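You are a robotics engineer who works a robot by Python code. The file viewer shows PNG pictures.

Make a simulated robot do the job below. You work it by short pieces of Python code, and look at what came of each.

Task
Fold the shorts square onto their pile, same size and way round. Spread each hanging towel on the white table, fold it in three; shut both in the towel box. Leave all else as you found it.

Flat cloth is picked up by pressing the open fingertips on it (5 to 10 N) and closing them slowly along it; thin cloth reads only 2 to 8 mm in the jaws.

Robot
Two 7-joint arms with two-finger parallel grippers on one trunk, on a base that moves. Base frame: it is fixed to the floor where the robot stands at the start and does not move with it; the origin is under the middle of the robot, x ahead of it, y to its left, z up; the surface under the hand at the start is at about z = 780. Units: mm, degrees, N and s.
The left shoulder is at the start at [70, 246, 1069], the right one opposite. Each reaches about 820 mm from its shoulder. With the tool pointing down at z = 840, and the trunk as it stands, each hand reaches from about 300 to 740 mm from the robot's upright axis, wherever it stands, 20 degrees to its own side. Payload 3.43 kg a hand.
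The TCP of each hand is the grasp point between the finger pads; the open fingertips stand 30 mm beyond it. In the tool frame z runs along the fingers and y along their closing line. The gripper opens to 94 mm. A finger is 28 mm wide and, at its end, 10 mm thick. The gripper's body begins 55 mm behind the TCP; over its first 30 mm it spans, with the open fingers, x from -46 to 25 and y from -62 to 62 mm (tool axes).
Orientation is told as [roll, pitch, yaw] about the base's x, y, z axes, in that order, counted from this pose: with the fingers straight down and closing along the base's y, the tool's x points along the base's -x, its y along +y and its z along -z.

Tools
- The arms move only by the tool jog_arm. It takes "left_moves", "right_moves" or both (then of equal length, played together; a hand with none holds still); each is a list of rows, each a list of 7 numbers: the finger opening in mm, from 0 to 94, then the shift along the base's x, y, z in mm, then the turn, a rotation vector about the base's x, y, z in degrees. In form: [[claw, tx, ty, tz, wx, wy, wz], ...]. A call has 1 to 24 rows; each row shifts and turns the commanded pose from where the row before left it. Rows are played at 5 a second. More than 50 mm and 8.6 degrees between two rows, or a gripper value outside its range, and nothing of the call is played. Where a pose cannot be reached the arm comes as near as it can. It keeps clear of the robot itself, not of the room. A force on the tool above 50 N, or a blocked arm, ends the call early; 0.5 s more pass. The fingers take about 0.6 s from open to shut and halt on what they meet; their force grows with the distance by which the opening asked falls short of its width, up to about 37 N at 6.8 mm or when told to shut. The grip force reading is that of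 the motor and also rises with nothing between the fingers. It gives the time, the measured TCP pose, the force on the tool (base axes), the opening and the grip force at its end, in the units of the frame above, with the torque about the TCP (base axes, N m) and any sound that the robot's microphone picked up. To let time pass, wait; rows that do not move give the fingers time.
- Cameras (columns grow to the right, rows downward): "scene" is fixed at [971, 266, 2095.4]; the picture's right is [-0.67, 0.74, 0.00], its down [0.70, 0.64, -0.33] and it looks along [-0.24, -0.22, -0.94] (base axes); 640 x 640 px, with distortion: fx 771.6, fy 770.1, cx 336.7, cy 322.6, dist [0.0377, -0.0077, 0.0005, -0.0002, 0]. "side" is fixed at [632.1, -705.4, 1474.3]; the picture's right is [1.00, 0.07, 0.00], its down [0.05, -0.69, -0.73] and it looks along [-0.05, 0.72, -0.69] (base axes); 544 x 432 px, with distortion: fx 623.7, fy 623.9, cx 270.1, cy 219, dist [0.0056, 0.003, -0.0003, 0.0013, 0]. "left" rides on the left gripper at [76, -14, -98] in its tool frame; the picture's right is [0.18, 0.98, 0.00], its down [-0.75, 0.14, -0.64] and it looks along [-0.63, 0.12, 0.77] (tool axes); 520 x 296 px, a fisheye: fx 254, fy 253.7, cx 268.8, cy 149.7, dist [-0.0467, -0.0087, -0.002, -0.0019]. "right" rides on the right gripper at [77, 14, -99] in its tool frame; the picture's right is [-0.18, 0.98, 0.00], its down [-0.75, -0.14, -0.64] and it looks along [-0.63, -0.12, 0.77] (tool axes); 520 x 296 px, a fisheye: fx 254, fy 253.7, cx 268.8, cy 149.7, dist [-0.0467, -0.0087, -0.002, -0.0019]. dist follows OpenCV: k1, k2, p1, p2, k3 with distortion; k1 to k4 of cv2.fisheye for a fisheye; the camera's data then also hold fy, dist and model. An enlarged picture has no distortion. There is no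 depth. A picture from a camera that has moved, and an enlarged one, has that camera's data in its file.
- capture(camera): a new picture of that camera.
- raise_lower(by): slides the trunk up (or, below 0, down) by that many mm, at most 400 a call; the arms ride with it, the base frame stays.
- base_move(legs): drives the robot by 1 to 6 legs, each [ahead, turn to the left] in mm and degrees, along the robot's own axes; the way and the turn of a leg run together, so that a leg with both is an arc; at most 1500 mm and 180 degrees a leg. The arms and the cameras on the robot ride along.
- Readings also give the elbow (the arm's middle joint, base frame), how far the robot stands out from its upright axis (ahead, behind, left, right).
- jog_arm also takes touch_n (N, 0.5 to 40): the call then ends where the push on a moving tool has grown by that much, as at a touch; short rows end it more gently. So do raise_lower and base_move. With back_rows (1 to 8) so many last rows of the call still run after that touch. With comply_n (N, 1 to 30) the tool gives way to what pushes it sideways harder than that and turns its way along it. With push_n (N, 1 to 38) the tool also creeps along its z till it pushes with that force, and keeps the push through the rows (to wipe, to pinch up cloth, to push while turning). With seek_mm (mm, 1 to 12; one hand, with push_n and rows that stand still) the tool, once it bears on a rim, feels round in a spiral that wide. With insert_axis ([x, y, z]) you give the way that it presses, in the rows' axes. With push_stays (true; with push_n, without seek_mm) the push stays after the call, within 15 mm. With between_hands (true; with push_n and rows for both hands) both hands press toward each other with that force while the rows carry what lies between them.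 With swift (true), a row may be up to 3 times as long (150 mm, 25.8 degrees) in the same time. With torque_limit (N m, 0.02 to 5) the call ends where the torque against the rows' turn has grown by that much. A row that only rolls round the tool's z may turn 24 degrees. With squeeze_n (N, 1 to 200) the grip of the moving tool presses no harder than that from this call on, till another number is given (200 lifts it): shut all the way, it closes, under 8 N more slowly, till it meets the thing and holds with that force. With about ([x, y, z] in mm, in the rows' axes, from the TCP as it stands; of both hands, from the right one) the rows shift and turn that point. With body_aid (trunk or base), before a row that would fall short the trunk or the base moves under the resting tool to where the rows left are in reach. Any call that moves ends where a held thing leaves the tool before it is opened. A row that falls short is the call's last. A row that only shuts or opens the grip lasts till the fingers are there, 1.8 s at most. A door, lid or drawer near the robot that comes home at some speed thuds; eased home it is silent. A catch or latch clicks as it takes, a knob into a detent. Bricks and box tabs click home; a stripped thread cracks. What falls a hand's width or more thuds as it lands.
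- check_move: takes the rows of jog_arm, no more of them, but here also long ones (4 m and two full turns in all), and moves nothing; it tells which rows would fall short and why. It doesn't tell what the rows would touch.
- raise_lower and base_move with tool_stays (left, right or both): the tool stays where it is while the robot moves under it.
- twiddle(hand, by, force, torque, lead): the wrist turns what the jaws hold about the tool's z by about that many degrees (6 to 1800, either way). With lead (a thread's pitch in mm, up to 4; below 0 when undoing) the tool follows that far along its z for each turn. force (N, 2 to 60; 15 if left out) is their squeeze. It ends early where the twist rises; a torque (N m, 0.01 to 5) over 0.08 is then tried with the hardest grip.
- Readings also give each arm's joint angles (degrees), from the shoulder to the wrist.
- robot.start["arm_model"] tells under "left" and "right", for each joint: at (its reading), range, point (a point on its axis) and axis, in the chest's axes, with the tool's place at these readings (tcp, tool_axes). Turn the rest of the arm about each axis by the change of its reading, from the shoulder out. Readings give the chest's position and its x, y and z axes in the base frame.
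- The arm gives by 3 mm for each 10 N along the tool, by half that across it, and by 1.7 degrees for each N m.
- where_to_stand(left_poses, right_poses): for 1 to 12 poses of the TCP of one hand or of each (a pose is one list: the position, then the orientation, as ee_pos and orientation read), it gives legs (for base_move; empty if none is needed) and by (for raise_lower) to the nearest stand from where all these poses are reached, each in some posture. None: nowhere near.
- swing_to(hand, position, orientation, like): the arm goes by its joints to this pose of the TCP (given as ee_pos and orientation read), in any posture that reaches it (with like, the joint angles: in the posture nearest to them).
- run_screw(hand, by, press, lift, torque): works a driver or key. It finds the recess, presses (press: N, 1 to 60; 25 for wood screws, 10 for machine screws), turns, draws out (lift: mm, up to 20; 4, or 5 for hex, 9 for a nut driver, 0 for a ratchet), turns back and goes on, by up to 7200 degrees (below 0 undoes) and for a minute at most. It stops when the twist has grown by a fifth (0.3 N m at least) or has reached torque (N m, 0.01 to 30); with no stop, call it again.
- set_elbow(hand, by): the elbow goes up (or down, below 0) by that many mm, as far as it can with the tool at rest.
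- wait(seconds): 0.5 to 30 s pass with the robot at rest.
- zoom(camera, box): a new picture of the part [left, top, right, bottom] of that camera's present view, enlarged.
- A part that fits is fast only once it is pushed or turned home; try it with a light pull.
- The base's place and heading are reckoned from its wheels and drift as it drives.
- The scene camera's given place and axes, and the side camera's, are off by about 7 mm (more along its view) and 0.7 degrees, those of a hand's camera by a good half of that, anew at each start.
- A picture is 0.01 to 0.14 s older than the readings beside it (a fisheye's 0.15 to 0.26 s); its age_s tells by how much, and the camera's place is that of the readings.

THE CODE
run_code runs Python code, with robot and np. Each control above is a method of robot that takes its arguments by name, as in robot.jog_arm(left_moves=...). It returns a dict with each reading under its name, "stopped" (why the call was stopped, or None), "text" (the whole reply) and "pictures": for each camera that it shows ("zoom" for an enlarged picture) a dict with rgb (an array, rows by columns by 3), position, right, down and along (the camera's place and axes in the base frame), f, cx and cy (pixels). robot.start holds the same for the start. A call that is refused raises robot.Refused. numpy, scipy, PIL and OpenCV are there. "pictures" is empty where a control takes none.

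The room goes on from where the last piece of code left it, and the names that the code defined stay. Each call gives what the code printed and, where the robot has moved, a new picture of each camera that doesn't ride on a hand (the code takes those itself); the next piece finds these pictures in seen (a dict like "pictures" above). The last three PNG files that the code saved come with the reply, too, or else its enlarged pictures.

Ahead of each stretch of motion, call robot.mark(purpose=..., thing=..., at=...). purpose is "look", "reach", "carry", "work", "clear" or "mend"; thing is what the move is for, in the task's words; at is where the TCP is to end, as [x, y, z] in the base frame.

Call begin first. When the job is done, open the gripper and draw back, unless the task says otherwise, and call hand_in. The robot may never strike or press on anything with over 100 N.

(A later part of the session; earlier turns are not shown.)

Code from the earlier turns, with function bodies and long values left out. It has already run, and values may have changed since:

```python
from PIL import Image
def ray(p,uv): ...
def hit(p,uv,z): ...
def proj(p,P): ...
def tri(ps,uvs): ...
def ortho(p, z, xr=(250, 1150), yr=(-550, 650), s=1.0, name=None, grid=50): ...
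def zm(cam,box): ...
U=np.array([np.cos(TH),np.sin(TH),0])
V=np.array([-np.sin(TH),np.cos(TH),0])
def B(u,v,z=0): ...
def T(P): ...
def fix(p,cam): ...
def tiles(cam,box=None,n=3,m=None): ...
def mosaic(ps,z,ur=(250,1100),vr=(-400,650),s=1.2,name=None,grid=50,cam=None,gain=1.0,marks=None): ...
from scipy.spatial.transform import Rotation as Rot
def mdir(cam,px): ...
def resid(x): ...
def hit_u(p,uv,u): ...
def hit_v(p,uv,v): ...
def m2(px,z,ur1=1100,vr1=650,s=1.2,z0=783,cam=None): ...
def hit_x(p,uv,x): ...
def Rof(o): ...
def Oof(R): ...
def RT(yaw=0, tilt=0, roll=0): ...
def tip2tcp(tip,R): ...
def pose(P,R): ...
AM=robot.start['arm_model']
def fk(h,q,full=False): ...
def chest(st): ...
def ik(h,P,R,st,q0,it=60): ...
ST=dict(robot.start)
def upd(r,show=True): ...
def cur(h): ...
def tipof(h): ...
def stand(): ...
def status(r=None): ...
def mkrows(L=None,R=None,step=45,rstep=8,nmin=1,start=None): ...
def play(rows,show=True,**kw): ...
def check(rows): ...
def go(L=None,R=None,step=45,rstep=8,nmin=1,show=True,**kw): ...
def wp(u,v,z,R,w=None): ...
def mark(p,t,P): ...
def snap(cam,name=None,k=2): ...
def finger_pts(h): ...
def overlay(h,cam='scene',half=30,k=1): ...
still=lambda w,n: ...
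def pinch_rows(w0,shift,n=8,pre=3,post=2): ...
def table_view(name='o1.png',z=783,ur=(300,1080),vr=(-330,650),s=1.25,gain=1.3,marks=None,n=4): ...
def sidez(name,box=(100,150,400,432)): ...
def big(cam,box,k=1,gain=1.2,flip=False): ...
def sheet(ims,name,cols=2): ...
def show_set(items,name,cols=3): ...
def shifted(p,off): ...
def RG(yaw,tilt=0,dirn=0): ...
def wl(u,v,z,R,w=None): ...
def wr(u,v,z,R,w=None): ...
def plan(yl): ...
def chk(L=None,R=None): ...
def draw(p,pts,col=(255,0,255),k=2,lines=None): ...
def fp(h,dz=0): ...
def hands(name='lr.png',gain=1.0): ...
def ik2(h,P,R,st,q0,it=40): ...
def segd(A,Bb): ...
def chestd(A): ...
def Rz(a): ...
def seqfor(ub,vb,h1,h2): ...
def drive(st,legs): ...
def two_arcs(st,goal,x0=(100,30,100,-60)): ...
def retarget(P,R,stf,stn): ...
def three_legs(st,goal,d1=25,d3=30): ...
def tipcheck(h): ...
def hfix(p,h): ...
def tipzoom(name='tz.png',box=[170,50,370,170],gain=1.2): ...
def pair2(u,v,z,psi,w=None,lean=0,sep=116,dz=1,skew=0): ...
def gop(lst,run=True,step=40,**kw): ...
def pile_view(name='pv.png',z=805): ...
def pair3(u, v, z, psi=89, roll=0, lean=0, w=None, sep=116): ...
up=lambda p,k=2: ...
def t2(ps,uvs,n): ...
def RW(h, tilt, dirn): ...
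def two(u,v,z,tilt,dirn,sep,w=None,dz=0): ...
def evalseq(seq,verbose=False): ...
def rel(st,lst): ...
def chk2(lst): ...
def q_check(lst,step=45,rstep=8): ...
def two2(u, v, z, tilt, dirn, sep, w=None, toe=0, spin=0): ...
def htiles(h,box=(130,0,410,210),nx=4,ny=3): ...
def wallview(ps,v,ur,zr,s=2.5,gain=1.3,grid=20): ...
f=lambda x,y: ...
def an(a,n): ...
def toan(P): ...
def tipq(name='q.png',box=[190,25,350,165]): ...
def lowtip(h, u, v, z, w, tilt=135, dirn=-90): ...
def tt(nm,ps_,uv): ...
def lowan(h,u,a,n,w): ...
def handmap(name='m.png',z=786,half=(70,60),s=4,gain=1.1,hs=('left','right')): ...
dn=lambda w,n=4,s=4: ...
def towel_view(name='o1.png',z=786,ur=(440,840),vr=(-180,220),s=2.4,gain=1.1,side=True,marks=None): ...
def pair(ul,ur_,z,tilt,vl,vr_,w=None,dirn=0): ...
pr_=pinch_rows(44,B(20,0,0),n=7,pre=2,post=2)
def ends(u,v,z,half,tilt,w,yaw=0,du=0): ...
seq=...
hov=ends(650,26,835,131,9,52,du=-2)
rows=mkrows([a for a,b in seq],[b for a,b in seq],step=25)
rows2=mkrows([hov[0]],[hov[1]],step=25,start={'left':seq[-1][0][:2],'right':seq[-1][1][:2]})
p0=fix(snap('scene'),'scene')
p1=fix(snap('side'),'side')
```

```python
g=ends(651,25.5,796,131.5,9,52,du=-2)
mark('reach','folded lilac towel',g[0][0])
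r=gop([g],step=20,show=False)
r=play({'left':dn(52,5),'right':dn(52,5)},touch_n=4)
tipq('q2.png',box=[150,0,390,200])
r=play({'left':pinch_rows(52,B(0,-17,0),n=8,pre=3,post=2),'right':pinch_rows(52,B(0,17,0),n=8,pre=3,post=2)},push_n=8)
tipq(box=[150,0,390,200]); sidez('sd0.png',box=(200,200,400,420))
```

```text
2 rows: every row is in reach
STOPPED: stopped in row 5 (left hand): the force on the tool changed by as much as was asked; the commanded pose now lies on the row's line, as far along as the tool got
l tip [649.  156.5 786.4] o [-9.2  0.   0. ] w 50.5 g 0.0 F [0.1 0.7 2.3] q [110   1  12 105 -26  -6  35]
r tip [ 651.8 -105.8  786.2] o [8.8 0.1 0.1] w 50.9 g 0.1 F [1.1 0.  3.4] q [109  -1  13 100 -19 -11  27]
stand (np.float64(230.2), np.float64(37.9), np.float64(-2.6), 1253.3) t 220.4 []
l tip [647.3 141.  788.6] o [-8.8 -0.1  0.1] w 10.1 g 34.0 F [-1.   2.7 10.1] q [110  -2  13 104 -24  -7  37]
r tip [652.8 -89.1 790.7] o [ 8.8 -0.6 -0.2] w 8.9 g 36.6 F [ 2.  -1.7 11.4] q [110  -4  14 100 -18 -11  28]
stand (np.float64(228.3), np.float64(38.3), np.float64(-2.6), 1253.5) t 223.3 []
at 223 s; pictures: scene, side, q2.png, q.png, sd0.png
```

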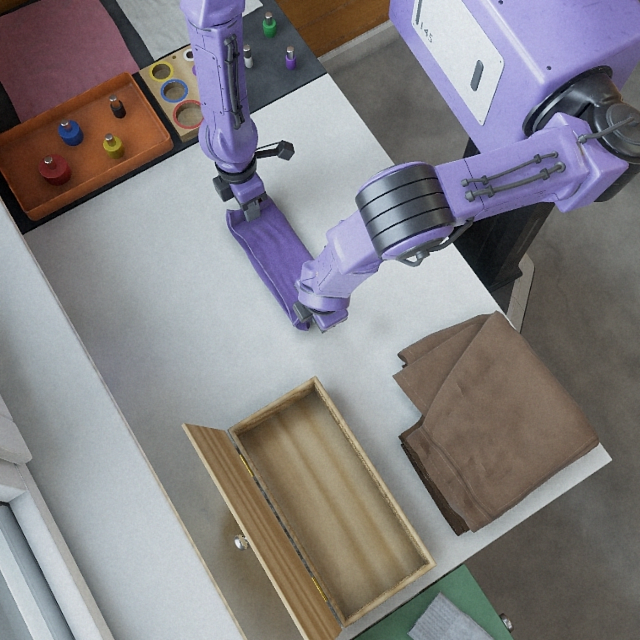

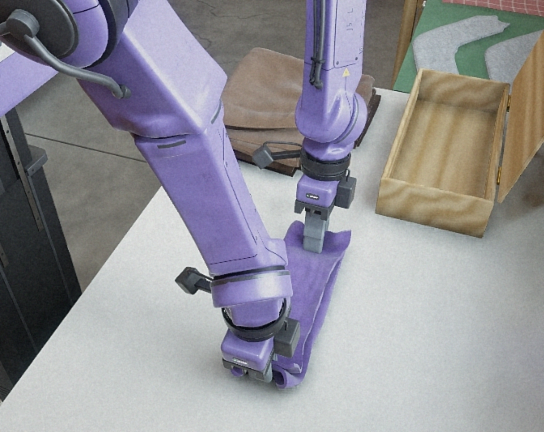

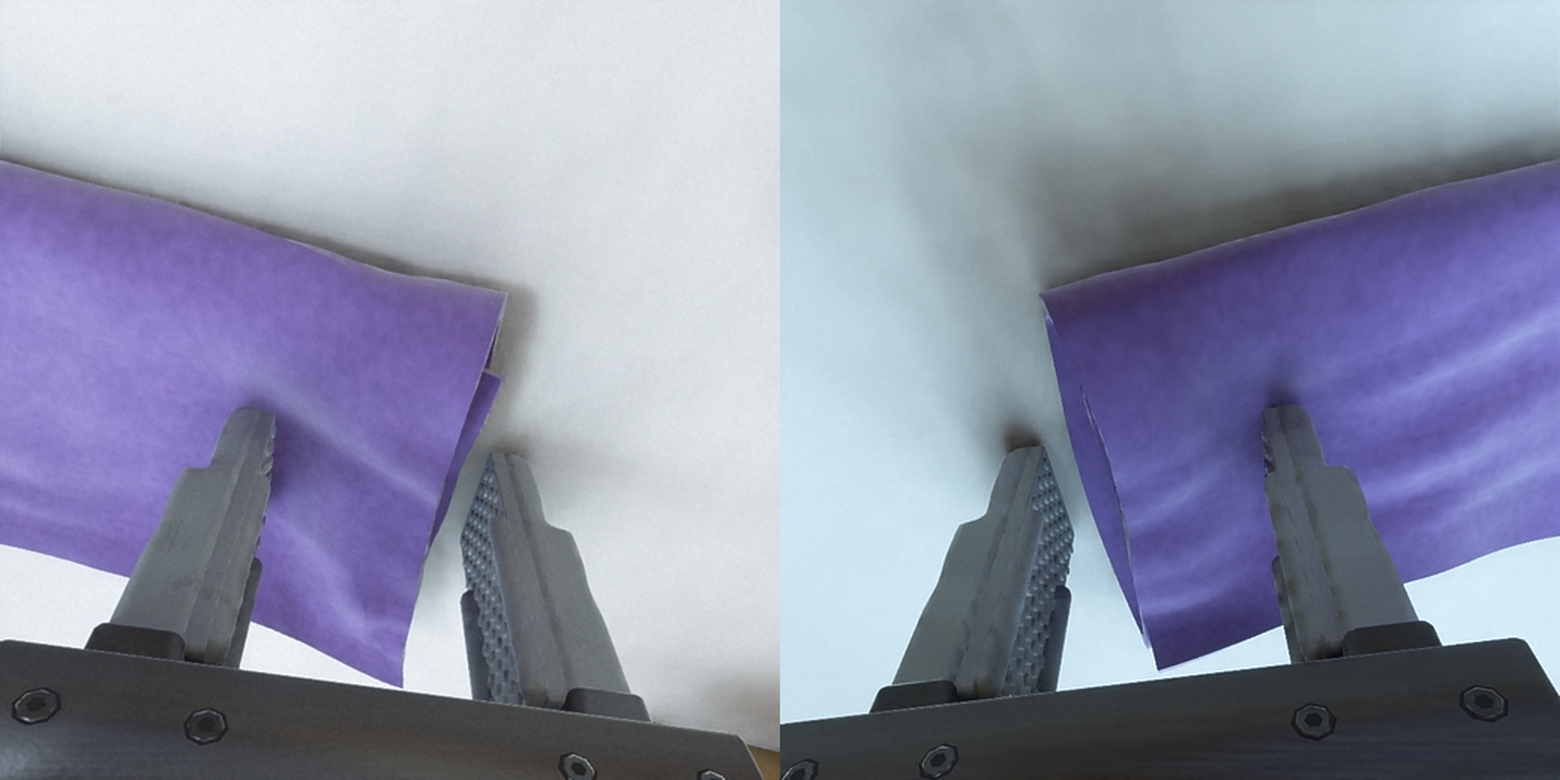

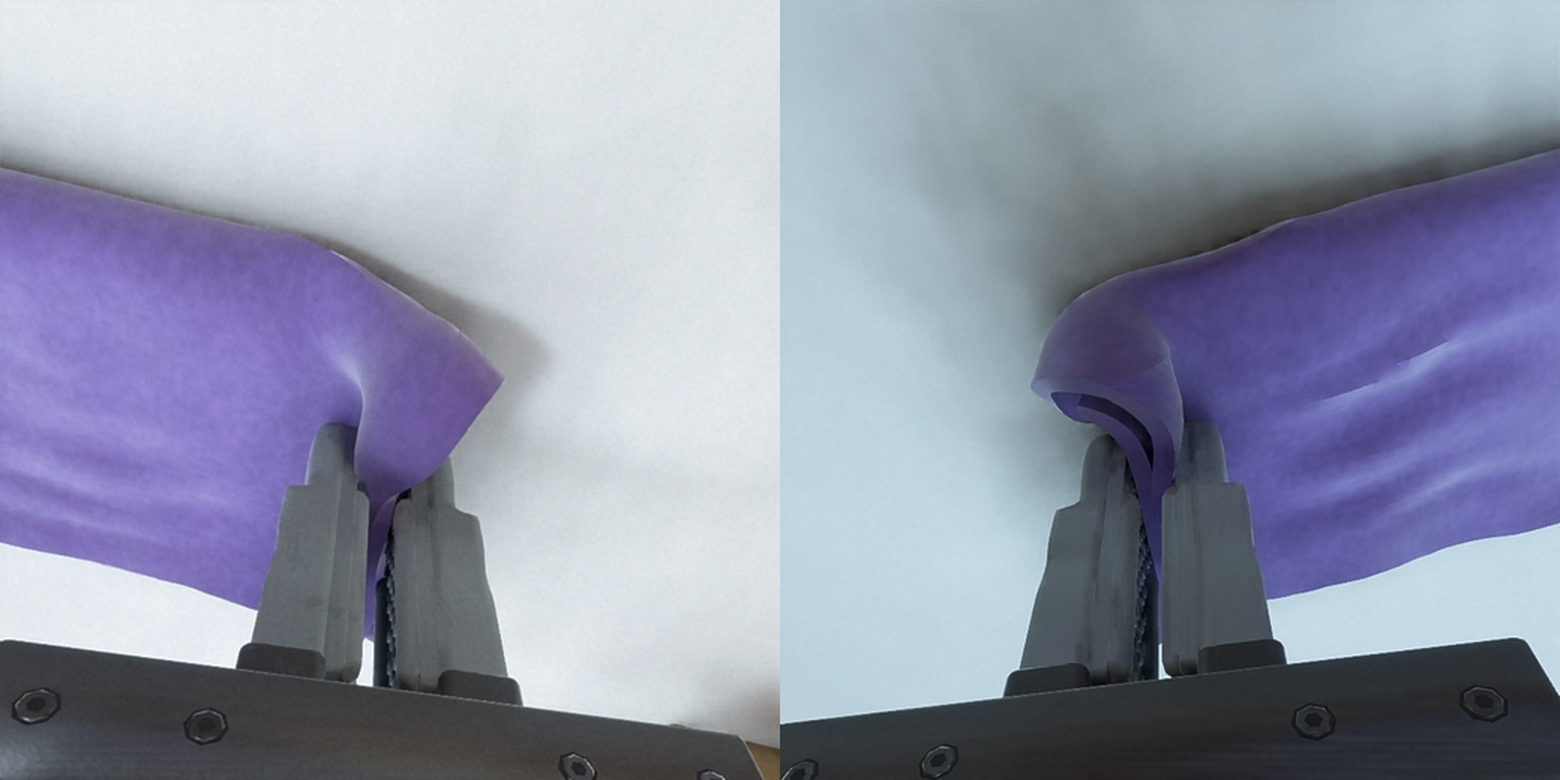

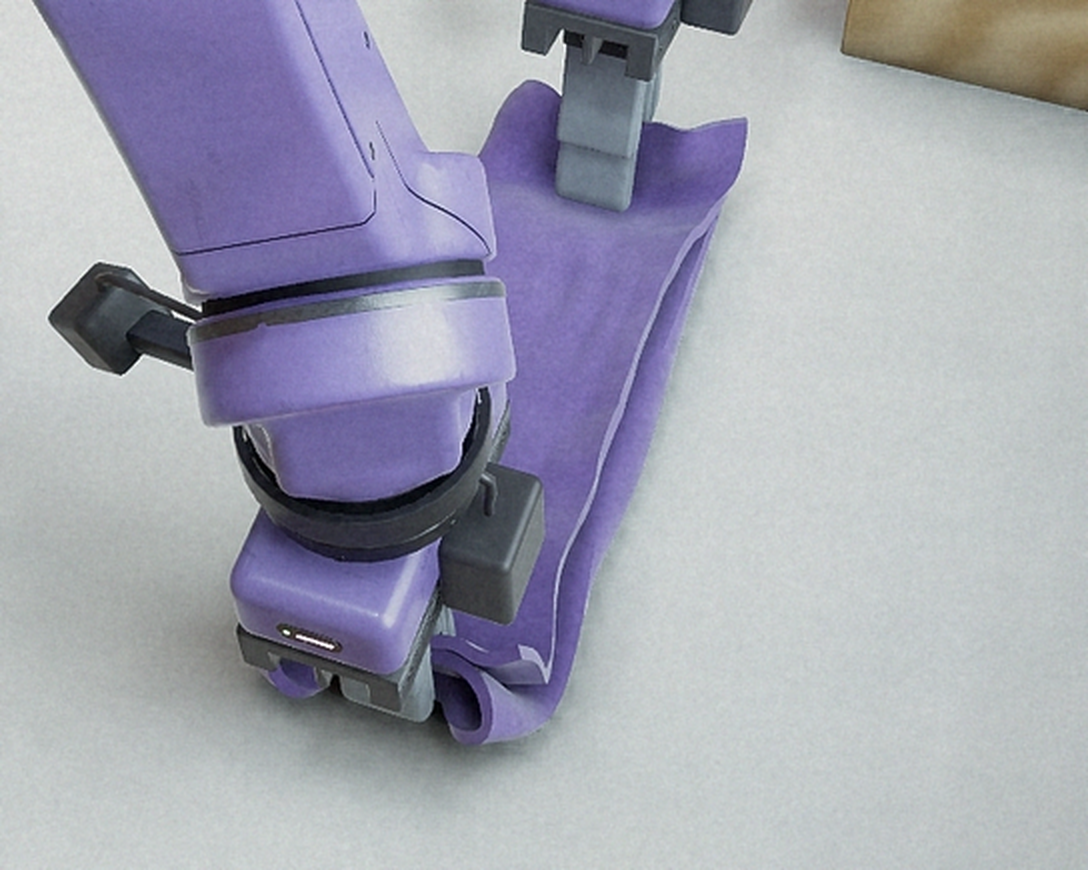

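```python
def ends2(u,v,z,half,tin,lean,w,yaw=0):
    d=Rz(yaw)@V; c=B(u,v,z); out=[]
    for s in (1,-1):
        R=Rot.from_rotvec(-np.radians(lean)*d).as_matrix()@RG(yaw,tin,yaw-90*s); out.append((tip2tcp(c+s*d*half,R),R,w))
    return tuple(out)
def wdist(st,pr):
    c,Rc=chest(st); o=[]
    for h,x in zip(('left','right'),pr):
        sh=c+Rc@np.array(AM[h]['point'][1]); o.append(round(np.linalg.norm(x[0]-190*x[1][:,2]-sh)))
    return o
st0=stand()
tgt=ends2(807,426,802,116,3,8,0)
for legs in ([[70,24]],[[70,22]],[[75,26]],[[20,45],[60,-20]],[[30,55],[65,-35]],[[0,50],[100,-35]]):
    e=drive(st0,legs)[-1]; st=(e[0],e[1],e[2],st0[3])
    print(legs,e.round(),wdist(st,tgt),wdist(st[:3]+(1100,),tgt),round(np.hypot(e[0]-410,e[1]+262)))
    chk2([ends2(650,26,900,116,6,0,0)]+rel(st,[ends2(807,426,905,116,3,8,0),tgt,ends2(820,436,802,116,3,8,0)]))
```

```text
[[70, 24]] [297.  50.  21.] [609, 604] [568, 563] 332
4 every row is in reach
[[70, 22]] [297.  48.  19.] [602, 613] [560, 572] 330
4 right hand would fall short: row 4 (row 4: the arm would meet the robot's body; short by 10.0 mm and 0.0 degrees; the last pose is in reach with the trunk moved by -50.0 mm; with body_aid the robot looks for a place from which the rows are in reach)
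[[75, 26]] [301.  52.  23.] [612, 592] [572, 550] 332
4 every row is in reach
[[20, 45], [60, -20]] [297.  77.  22.] [602, 580] [561, 537] 357
4 every row is in reach
[[30, 55], [65, -35]] [307.  87.  17.] [571, 587] [527, 544] 364
4 every row is in reach
[[0, 50], [100, -35]] [314.  87.  12.] [547, 602] [501, 560] 362
4 every row is in reach
at 223 s; pictures: scene, side
```

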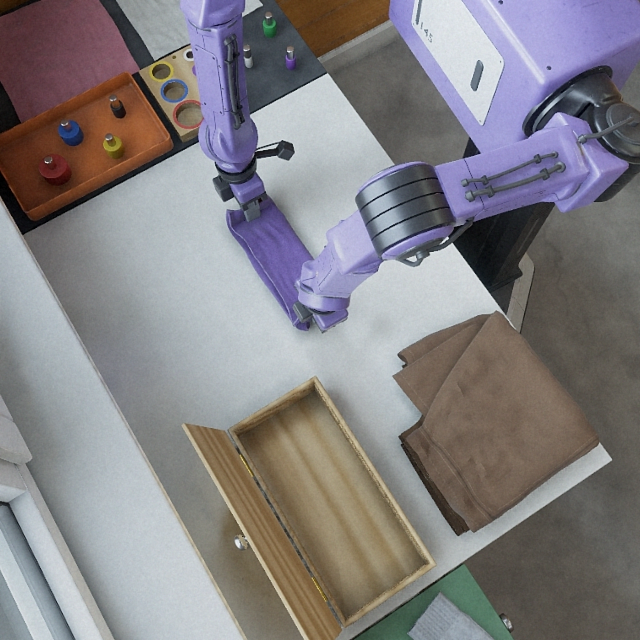

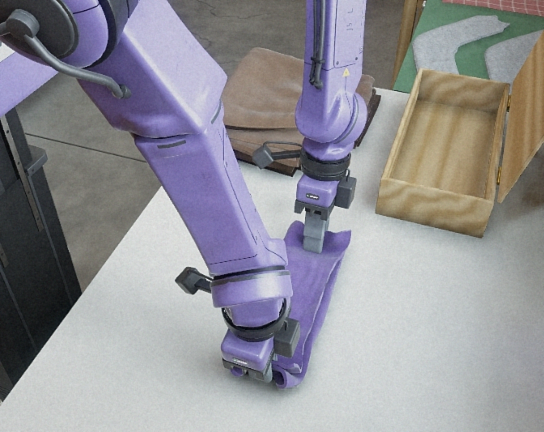

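```python
p0=fix(snap('scene'),'scene')
c,Rc=chest((145.2,95.4,24.1,0))
for z in (150,250,350):
    print(z,[(Rc.T@(hit(p0,np.array(uv),z).reshape(3)-c)).round()[:2] for uv in ((450,228),(530,275))])
c,Rc=chest((230.3,37.5,-90.8,0))
for z in (700,800,900):
    print(z,[(Rc.T@(hit(p0,np.array(uv),z).reshape(3)-c)).round()[:2] for uv in ((448,203),(481,250),(578,190))])
```

```text
150 [array([-104., -139.]), array([-104.,  113.])]
250 [array([ -56., -127.]), array([-56., 112.])]
350 [array([  -8., -115.]), array([ -8., 111.])]
700 [array([-10.,  62.]), array([-129.,   64.]), array([-123., -176.])]
800 [array([-45., 102.]), array([-155.,  104.]), array([-149., -119.])]
900 [array([-79., 142.]), array([-180.,  144.]), array([-175.,  -61.])]
at 223 s; pictures: none, as the robot has not moved
```

```python
seq=[ends2(652,26,830,116,8,0,0),ends2(690,55,915,117,6,3,0,yaw=-10)]
mark('carry','folded lilac towel',seq[-1][0][0])
r=gop(seq,step=30)
sidez('sd0.png',box=(190,120,430,380)); pl,pr=hands()
```

```text
6 rows: every row is in reach
l tip [711.6 168.2 911.8] o [-6.4 -2.6 -9.8] w 9.7 g 32.5 F [-0.5 -1.7 -0.6] q [128   8  17 107 -22 -28  31]
r tip [669.8 -59.2 910.7] o [ 6.  -2.5 -9.6] w 8.4 g 33.2 F [ 1.1  2.1 -0.2] q [132 -10  19 110  -6 -20  42]
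stand (np.float64(230.9), np.float64(38.2), np.float64(-2.6), 1253.5) t 225.0 []
at 225 s; pictures: scene, side, sd0.png, lr.png
```

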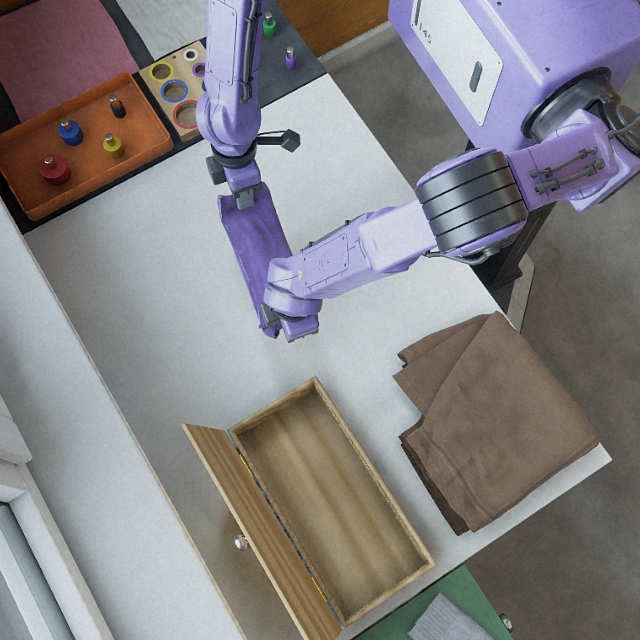

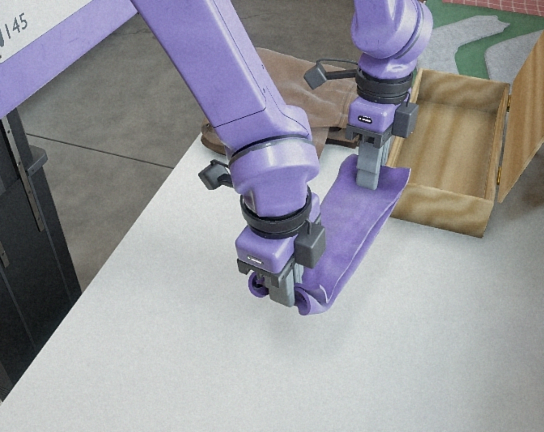

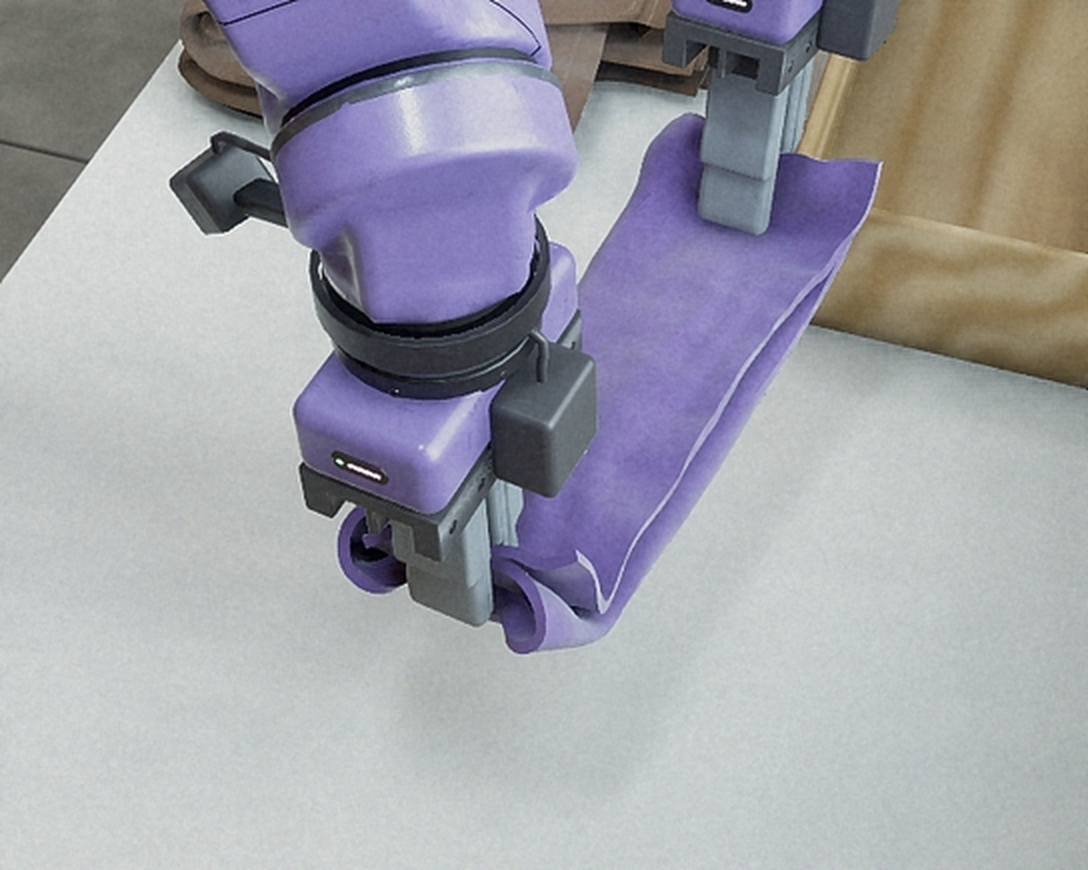

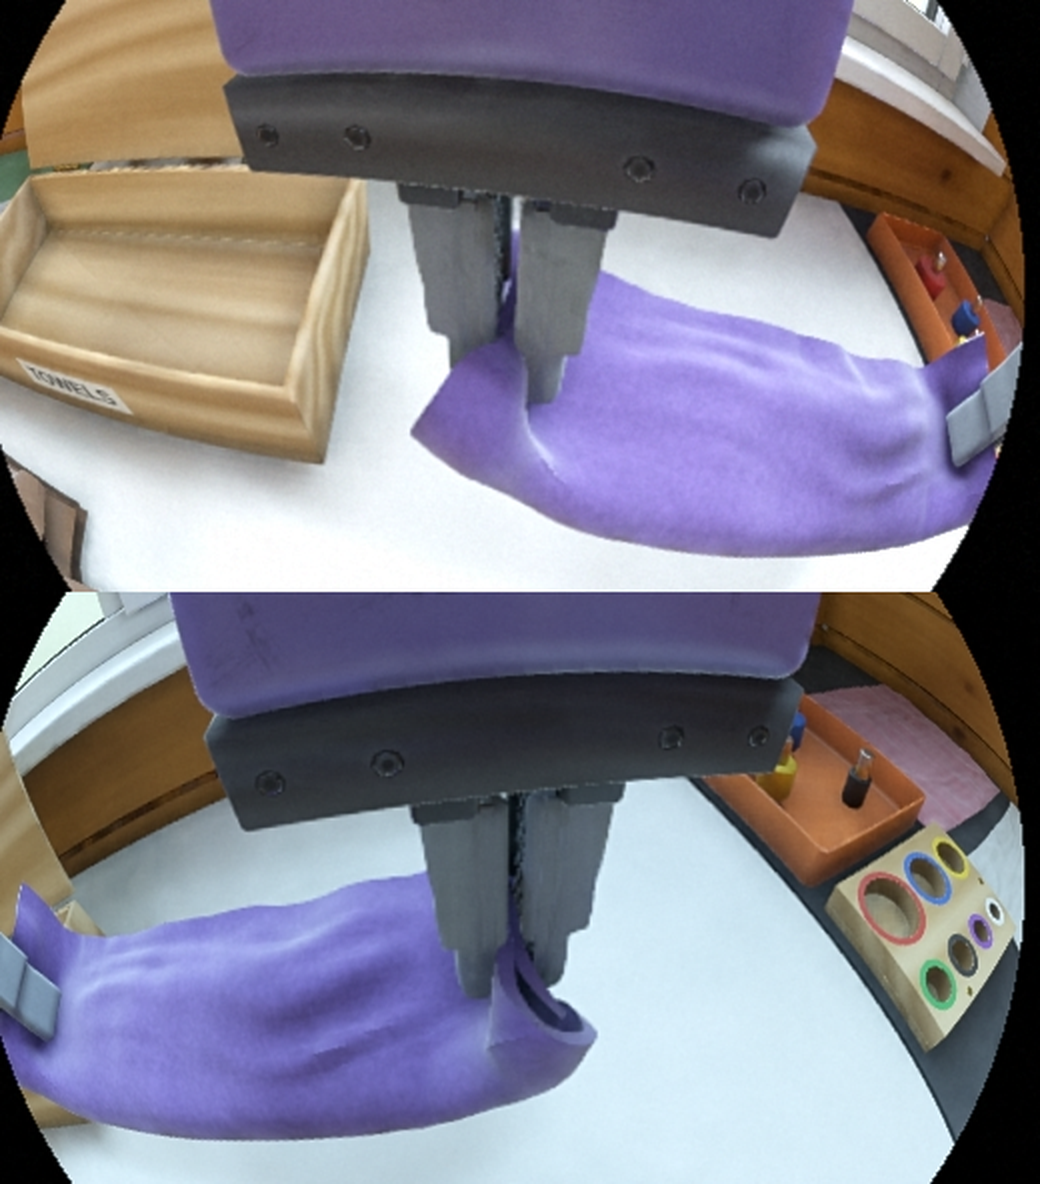

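```python
mark('carry','folded lilac towel',B(682,369,942))
r=upd(robot.base_move(legs=[[73,26]]))
def boxmap(name='m.png',z=854,s=2.2):
    ims=[]
    for h in ('left','right'):
        ps_=[hfix(zm(h,b),h) for b in ([0,0,200,200],[160,0,360,200],[320,0,520,200],[0,96,200,296],[160,96,360,296],[320,96,520,296])]
        ims.append(mosaic(ps_,z,ur=(660,960),vr=(200,640),s=s,grid=20,marks=[BOXO,BOXI]))
    Image.fromarray(np.hstack(ims)).save(name)
BOXO=np.array([[721.6,242.4],[888.3,242.4],[888.3,593.1],[721.6,593.1]]);BOXI=np.array([[730,249.5],[880,249.5],[880,584.4],[730,584.4]])
boxmap(s=2)
```

```text
STOPPED: stopped in leg 1: the robot was blocked (the scanner: something stands in the base's way); the commanded pose is now the measured one
l tip [694.2 331.5 910.8] o [-6.5 -2.7  8.9] w 9.5 g 32.0 F [-0.2 -1.6 -0.3] q [128   9  17 106 -23 -28  30]
r tip [732.4 104.3 909.9] o [ 6.4 -2.3  9.3] w 8.2 g 34.4 F [0.4 1.8 0. ] q [132  -9  19 110  -6 -20  42]
stand (np.float64(286.3), np.float64(45.1), np.float64(17.4), 1253.5) t 230.7 []
at 231 s; pictures: scene, side, m.png
```

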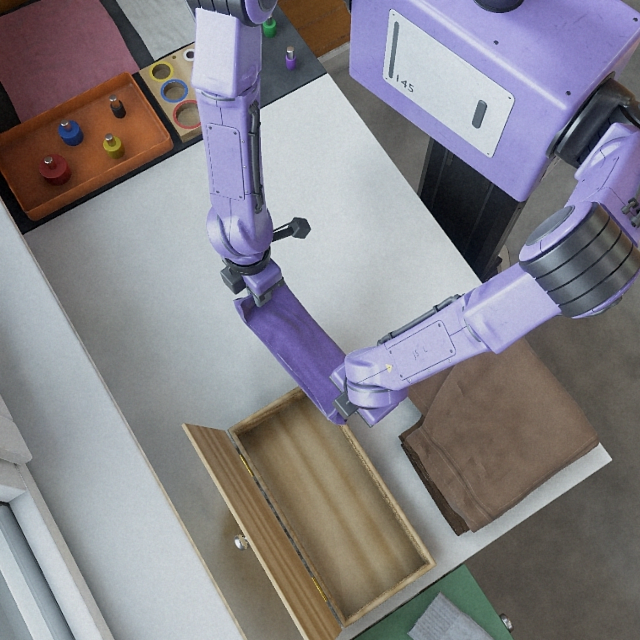

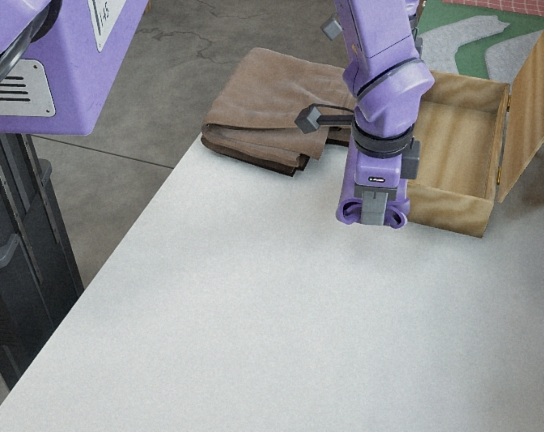

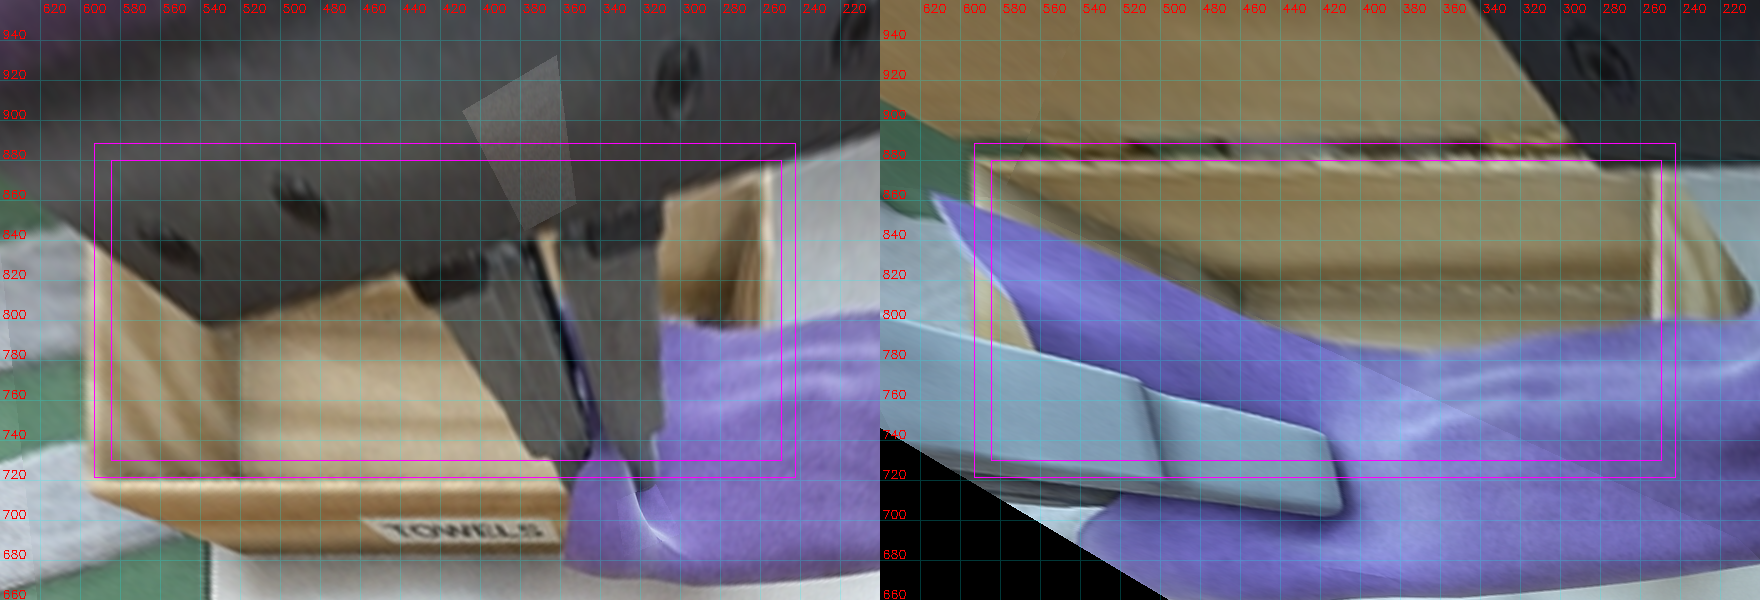

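```python
tg=ends2(798,424,985,117,3,5,0)
print(wdist(stand(),tg))
mark('carry','folded lilac towel',tg[0][0]-[0,0,183])
r=gop([ends2(745,320,960,117,5,4,0,yaw=5),tg],step=38)
boxmap(s=2); pl,pr=hands()
```

```text
[561, 585]
8 rows: every row is in reach
l tip [797.1 541.1 985.7] o [-3.5 -5.1  0.4] w 9.5 g 32.9 F [-0.4 -3.2 -0.2] q [117  26  22  64 -14 -66   6]
r tip [796.9 308.7 985.8] o [ 3.3 -5.   0.4] w 8.4 g 33.8 F [0.8 2.8 0.2] q [111 -19  40  53 -19 -70  87]
stand (np.float64(286.1), np.float64(45.2), np.float64(17.4), 1253.8) t 232.9 []
at 233 s; pictures: scene, side, m.png, lr.png
```

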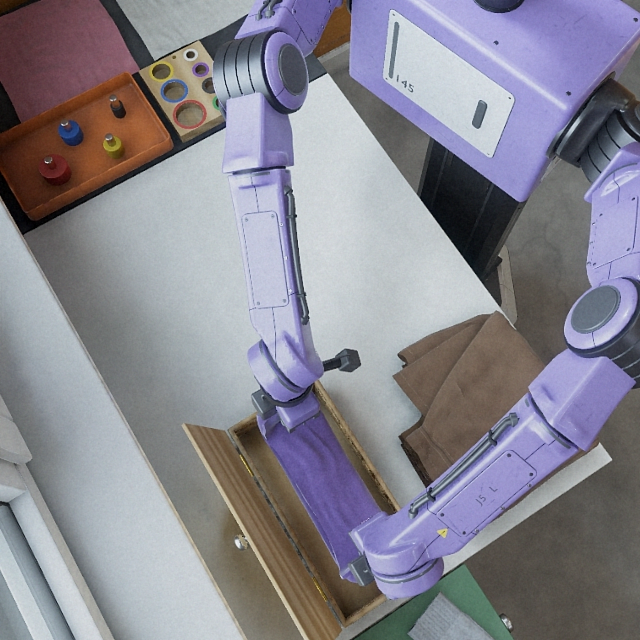

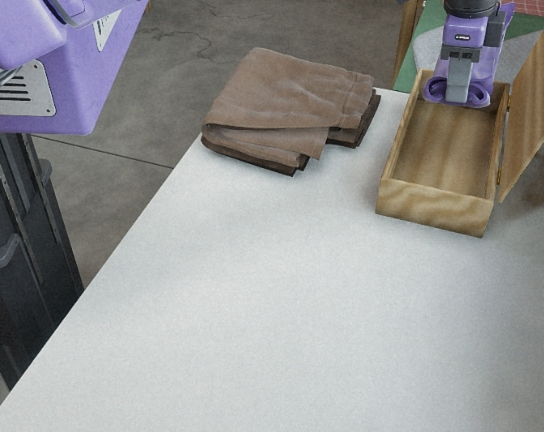

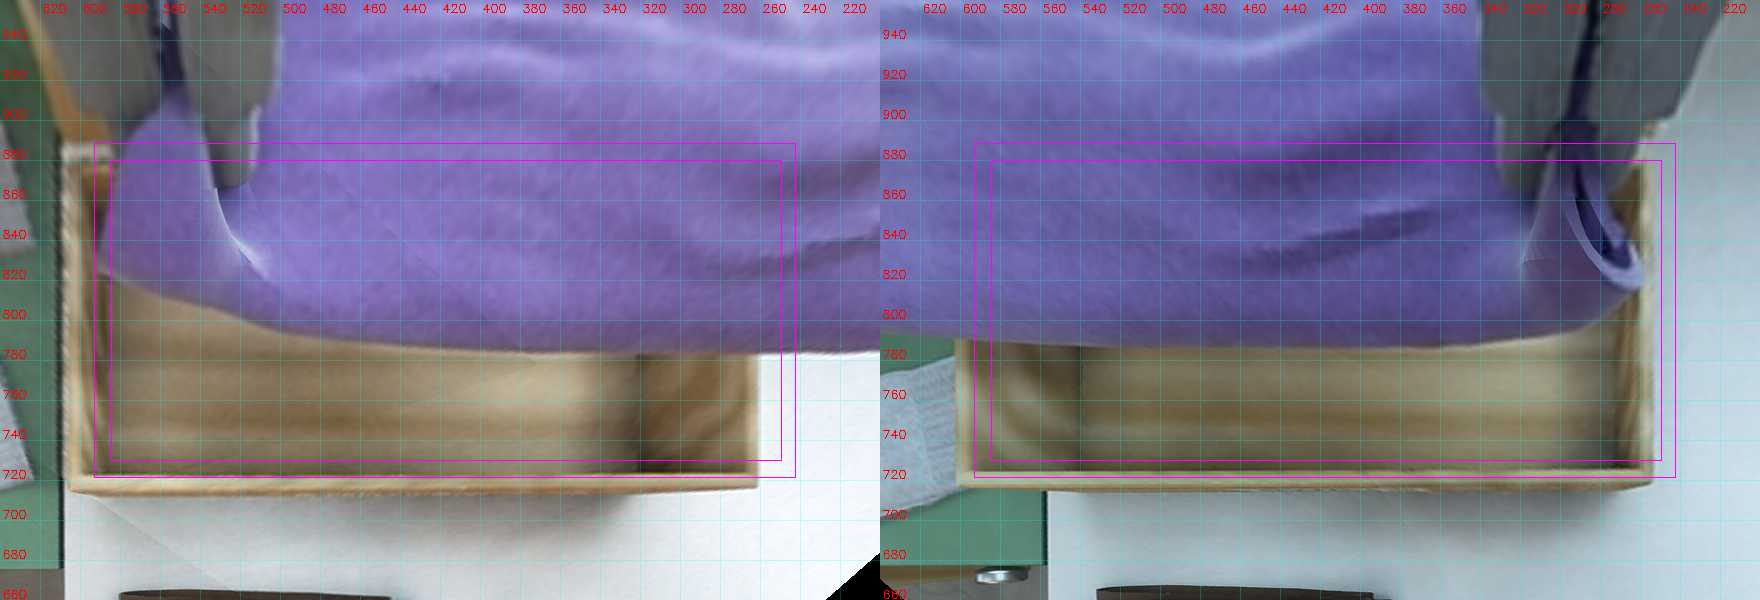

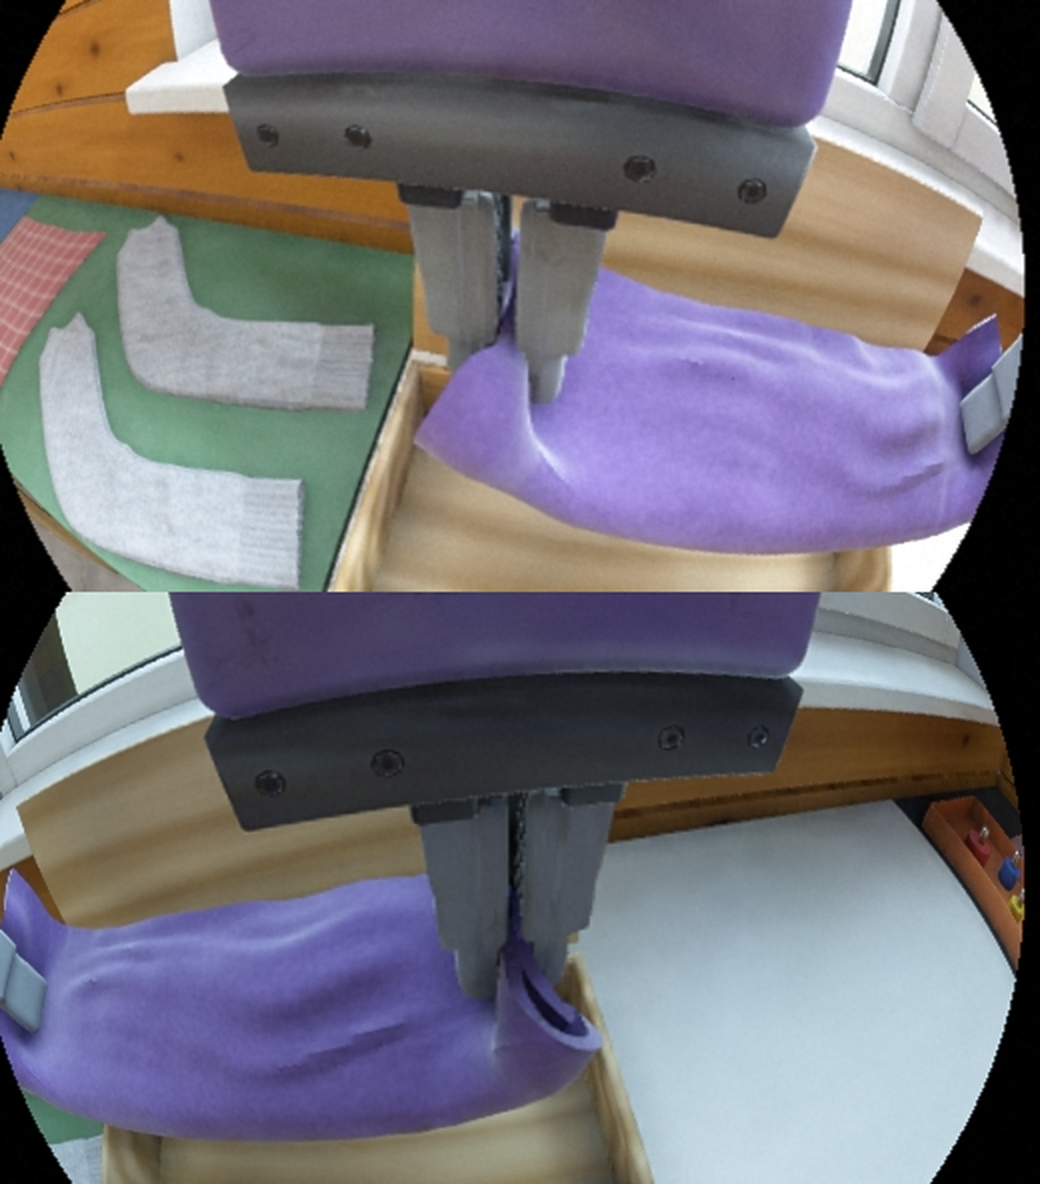

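```python
mark('carry','folded lilac towel',cur('left')[0]-[0,0,168])
r=upd(robot.raise_lower(by=-168))
boxmap(s=2); sidez('sd0.png',box=(350,40,544,250)); pl,pr=hands()
```

```text
l tip [797.6 541.2 817.9] o [-3.4 -5.1  0.4] w 9.5 g 32.2 F [-0.  -2.8  0.3] q [117  26  22  64 -14 -66   6]
r tip [796.9 308.8 818.8] o [ 3.3 -5.1  0.5] w 8.4 g 33.9 F [0.5 3.  0.6] q [111 -19  40  53 -20 -70  87]
stand (np.float64(286.1), np.float64(45.3), np.float64(17.4), 1085.5) t 235.6 []
at 236 s; pictures: scene, side, m.png, sd0.png, lr.png
```

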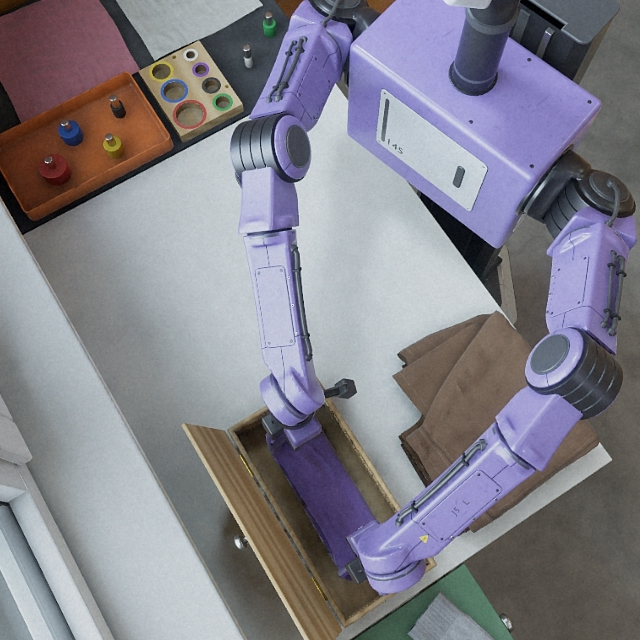

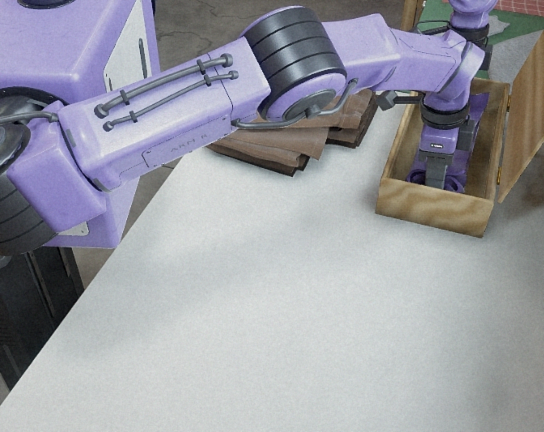

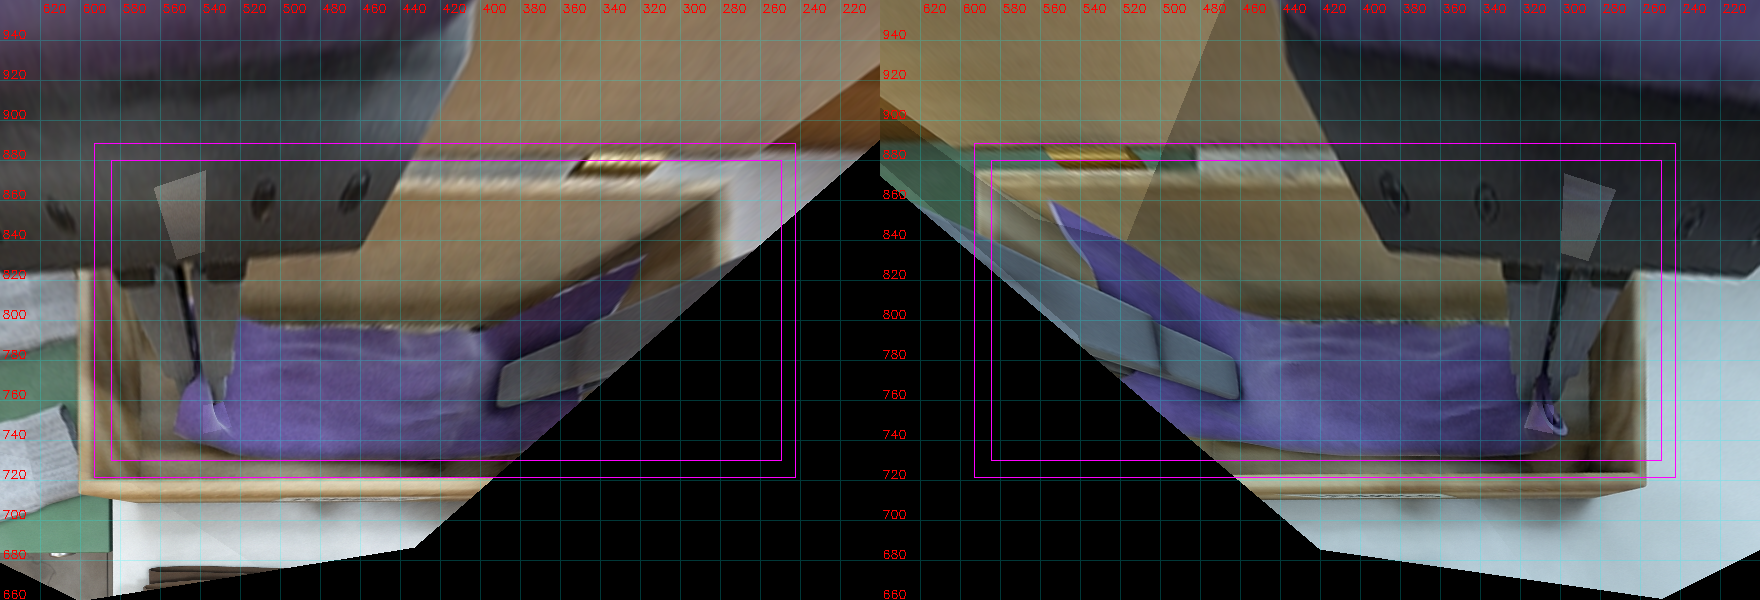

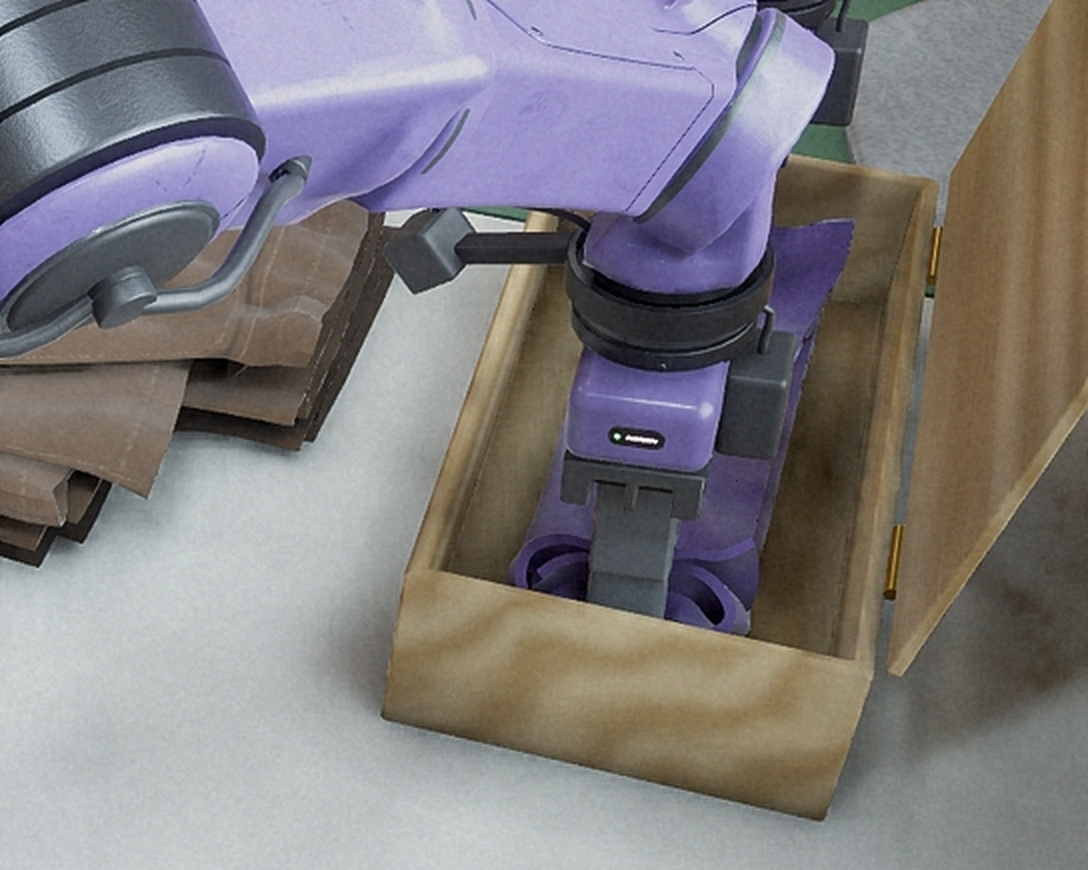

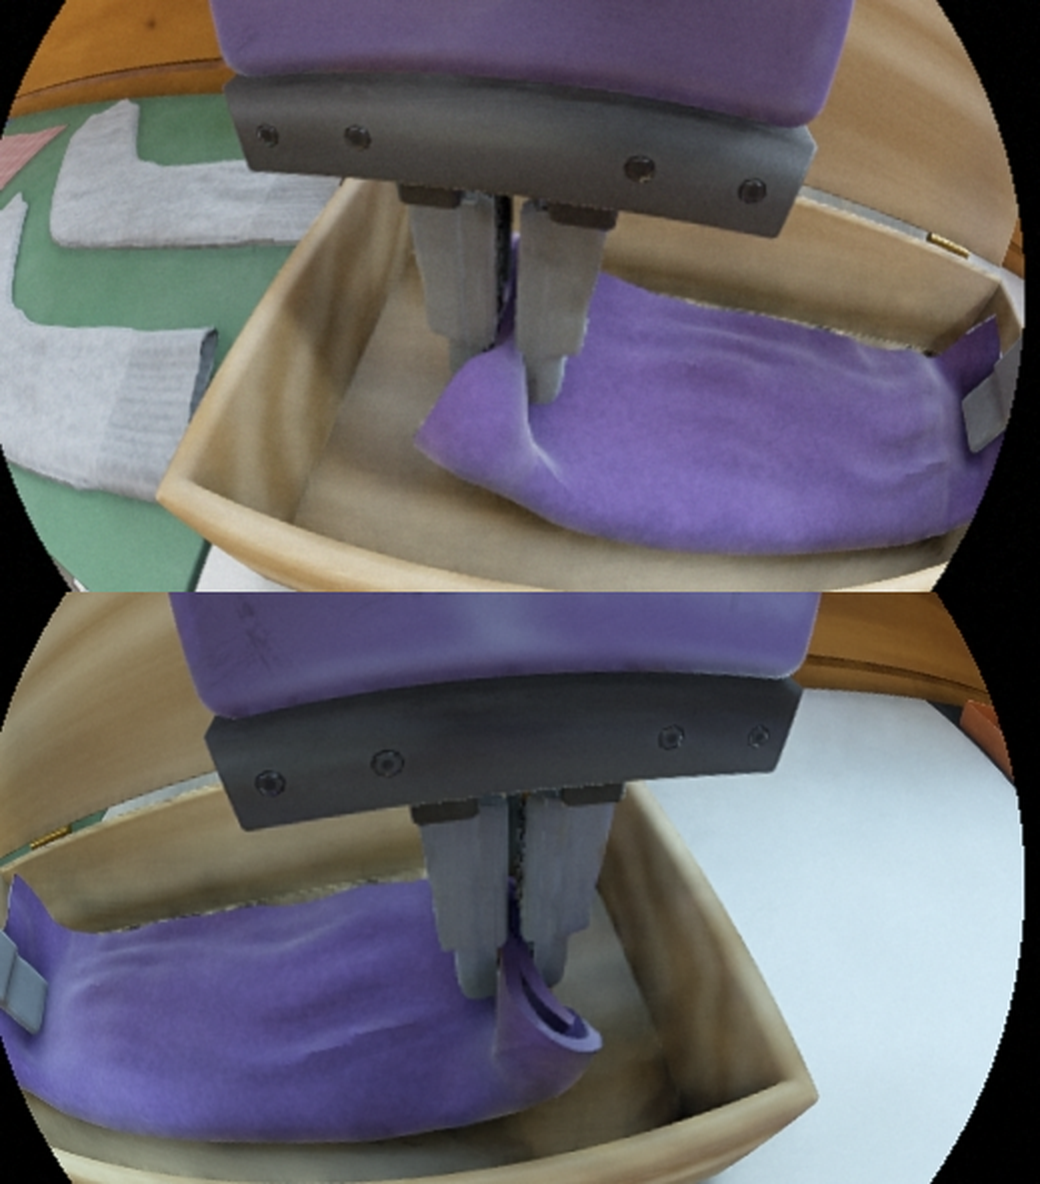

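```python
seq=[ends2(799,429,804,117,1,4,0),ends2(799,429,804,118,0,4,20),ends2(799,429,810,119,0,4,36),ends2(797,429,850,119,0,4,36),ends2(790,425,885,119,0,4,36)]
mark('carry','folded lilac towel',seq[0][0][0])
rows=mkrows([a for a,b in seq],[b for a,b in seq],step=22)
if 'every row' in check(rows):
    r=play({h:v[:1] for h,v in rows.items()},show=False)
    mark('clear','folded lilac towel',seq[-1][0][0])
    r=play({h:v[1:] for h,v in rows.items()})
    sidez('sd0.png',box=(350,40,544,250)); pl,pr=hands()
```

```text
7 rows: every row is in reach
l tip [789.5 543.7 884.8] o [ 0.2 -4.   0. ] w 36.5 g 0.0 F [-0.   0.8 -0.1] q [127  24  20  68 -13 -72  10]
r tip [790.8 304.3 883.8] o [-0.4 -4.1 -0.2] w 36.3 g 0.0 F [ 0.2 -0.4  0.1] q [114 -17  50  51 -20 -86  96]
stand (np.float64(285.9), np.float64(45.0), np.float64(17.4), 1084.6) t 239.0 []
at 239 s; pictures: scene, side, sd0.png, lr.png
```

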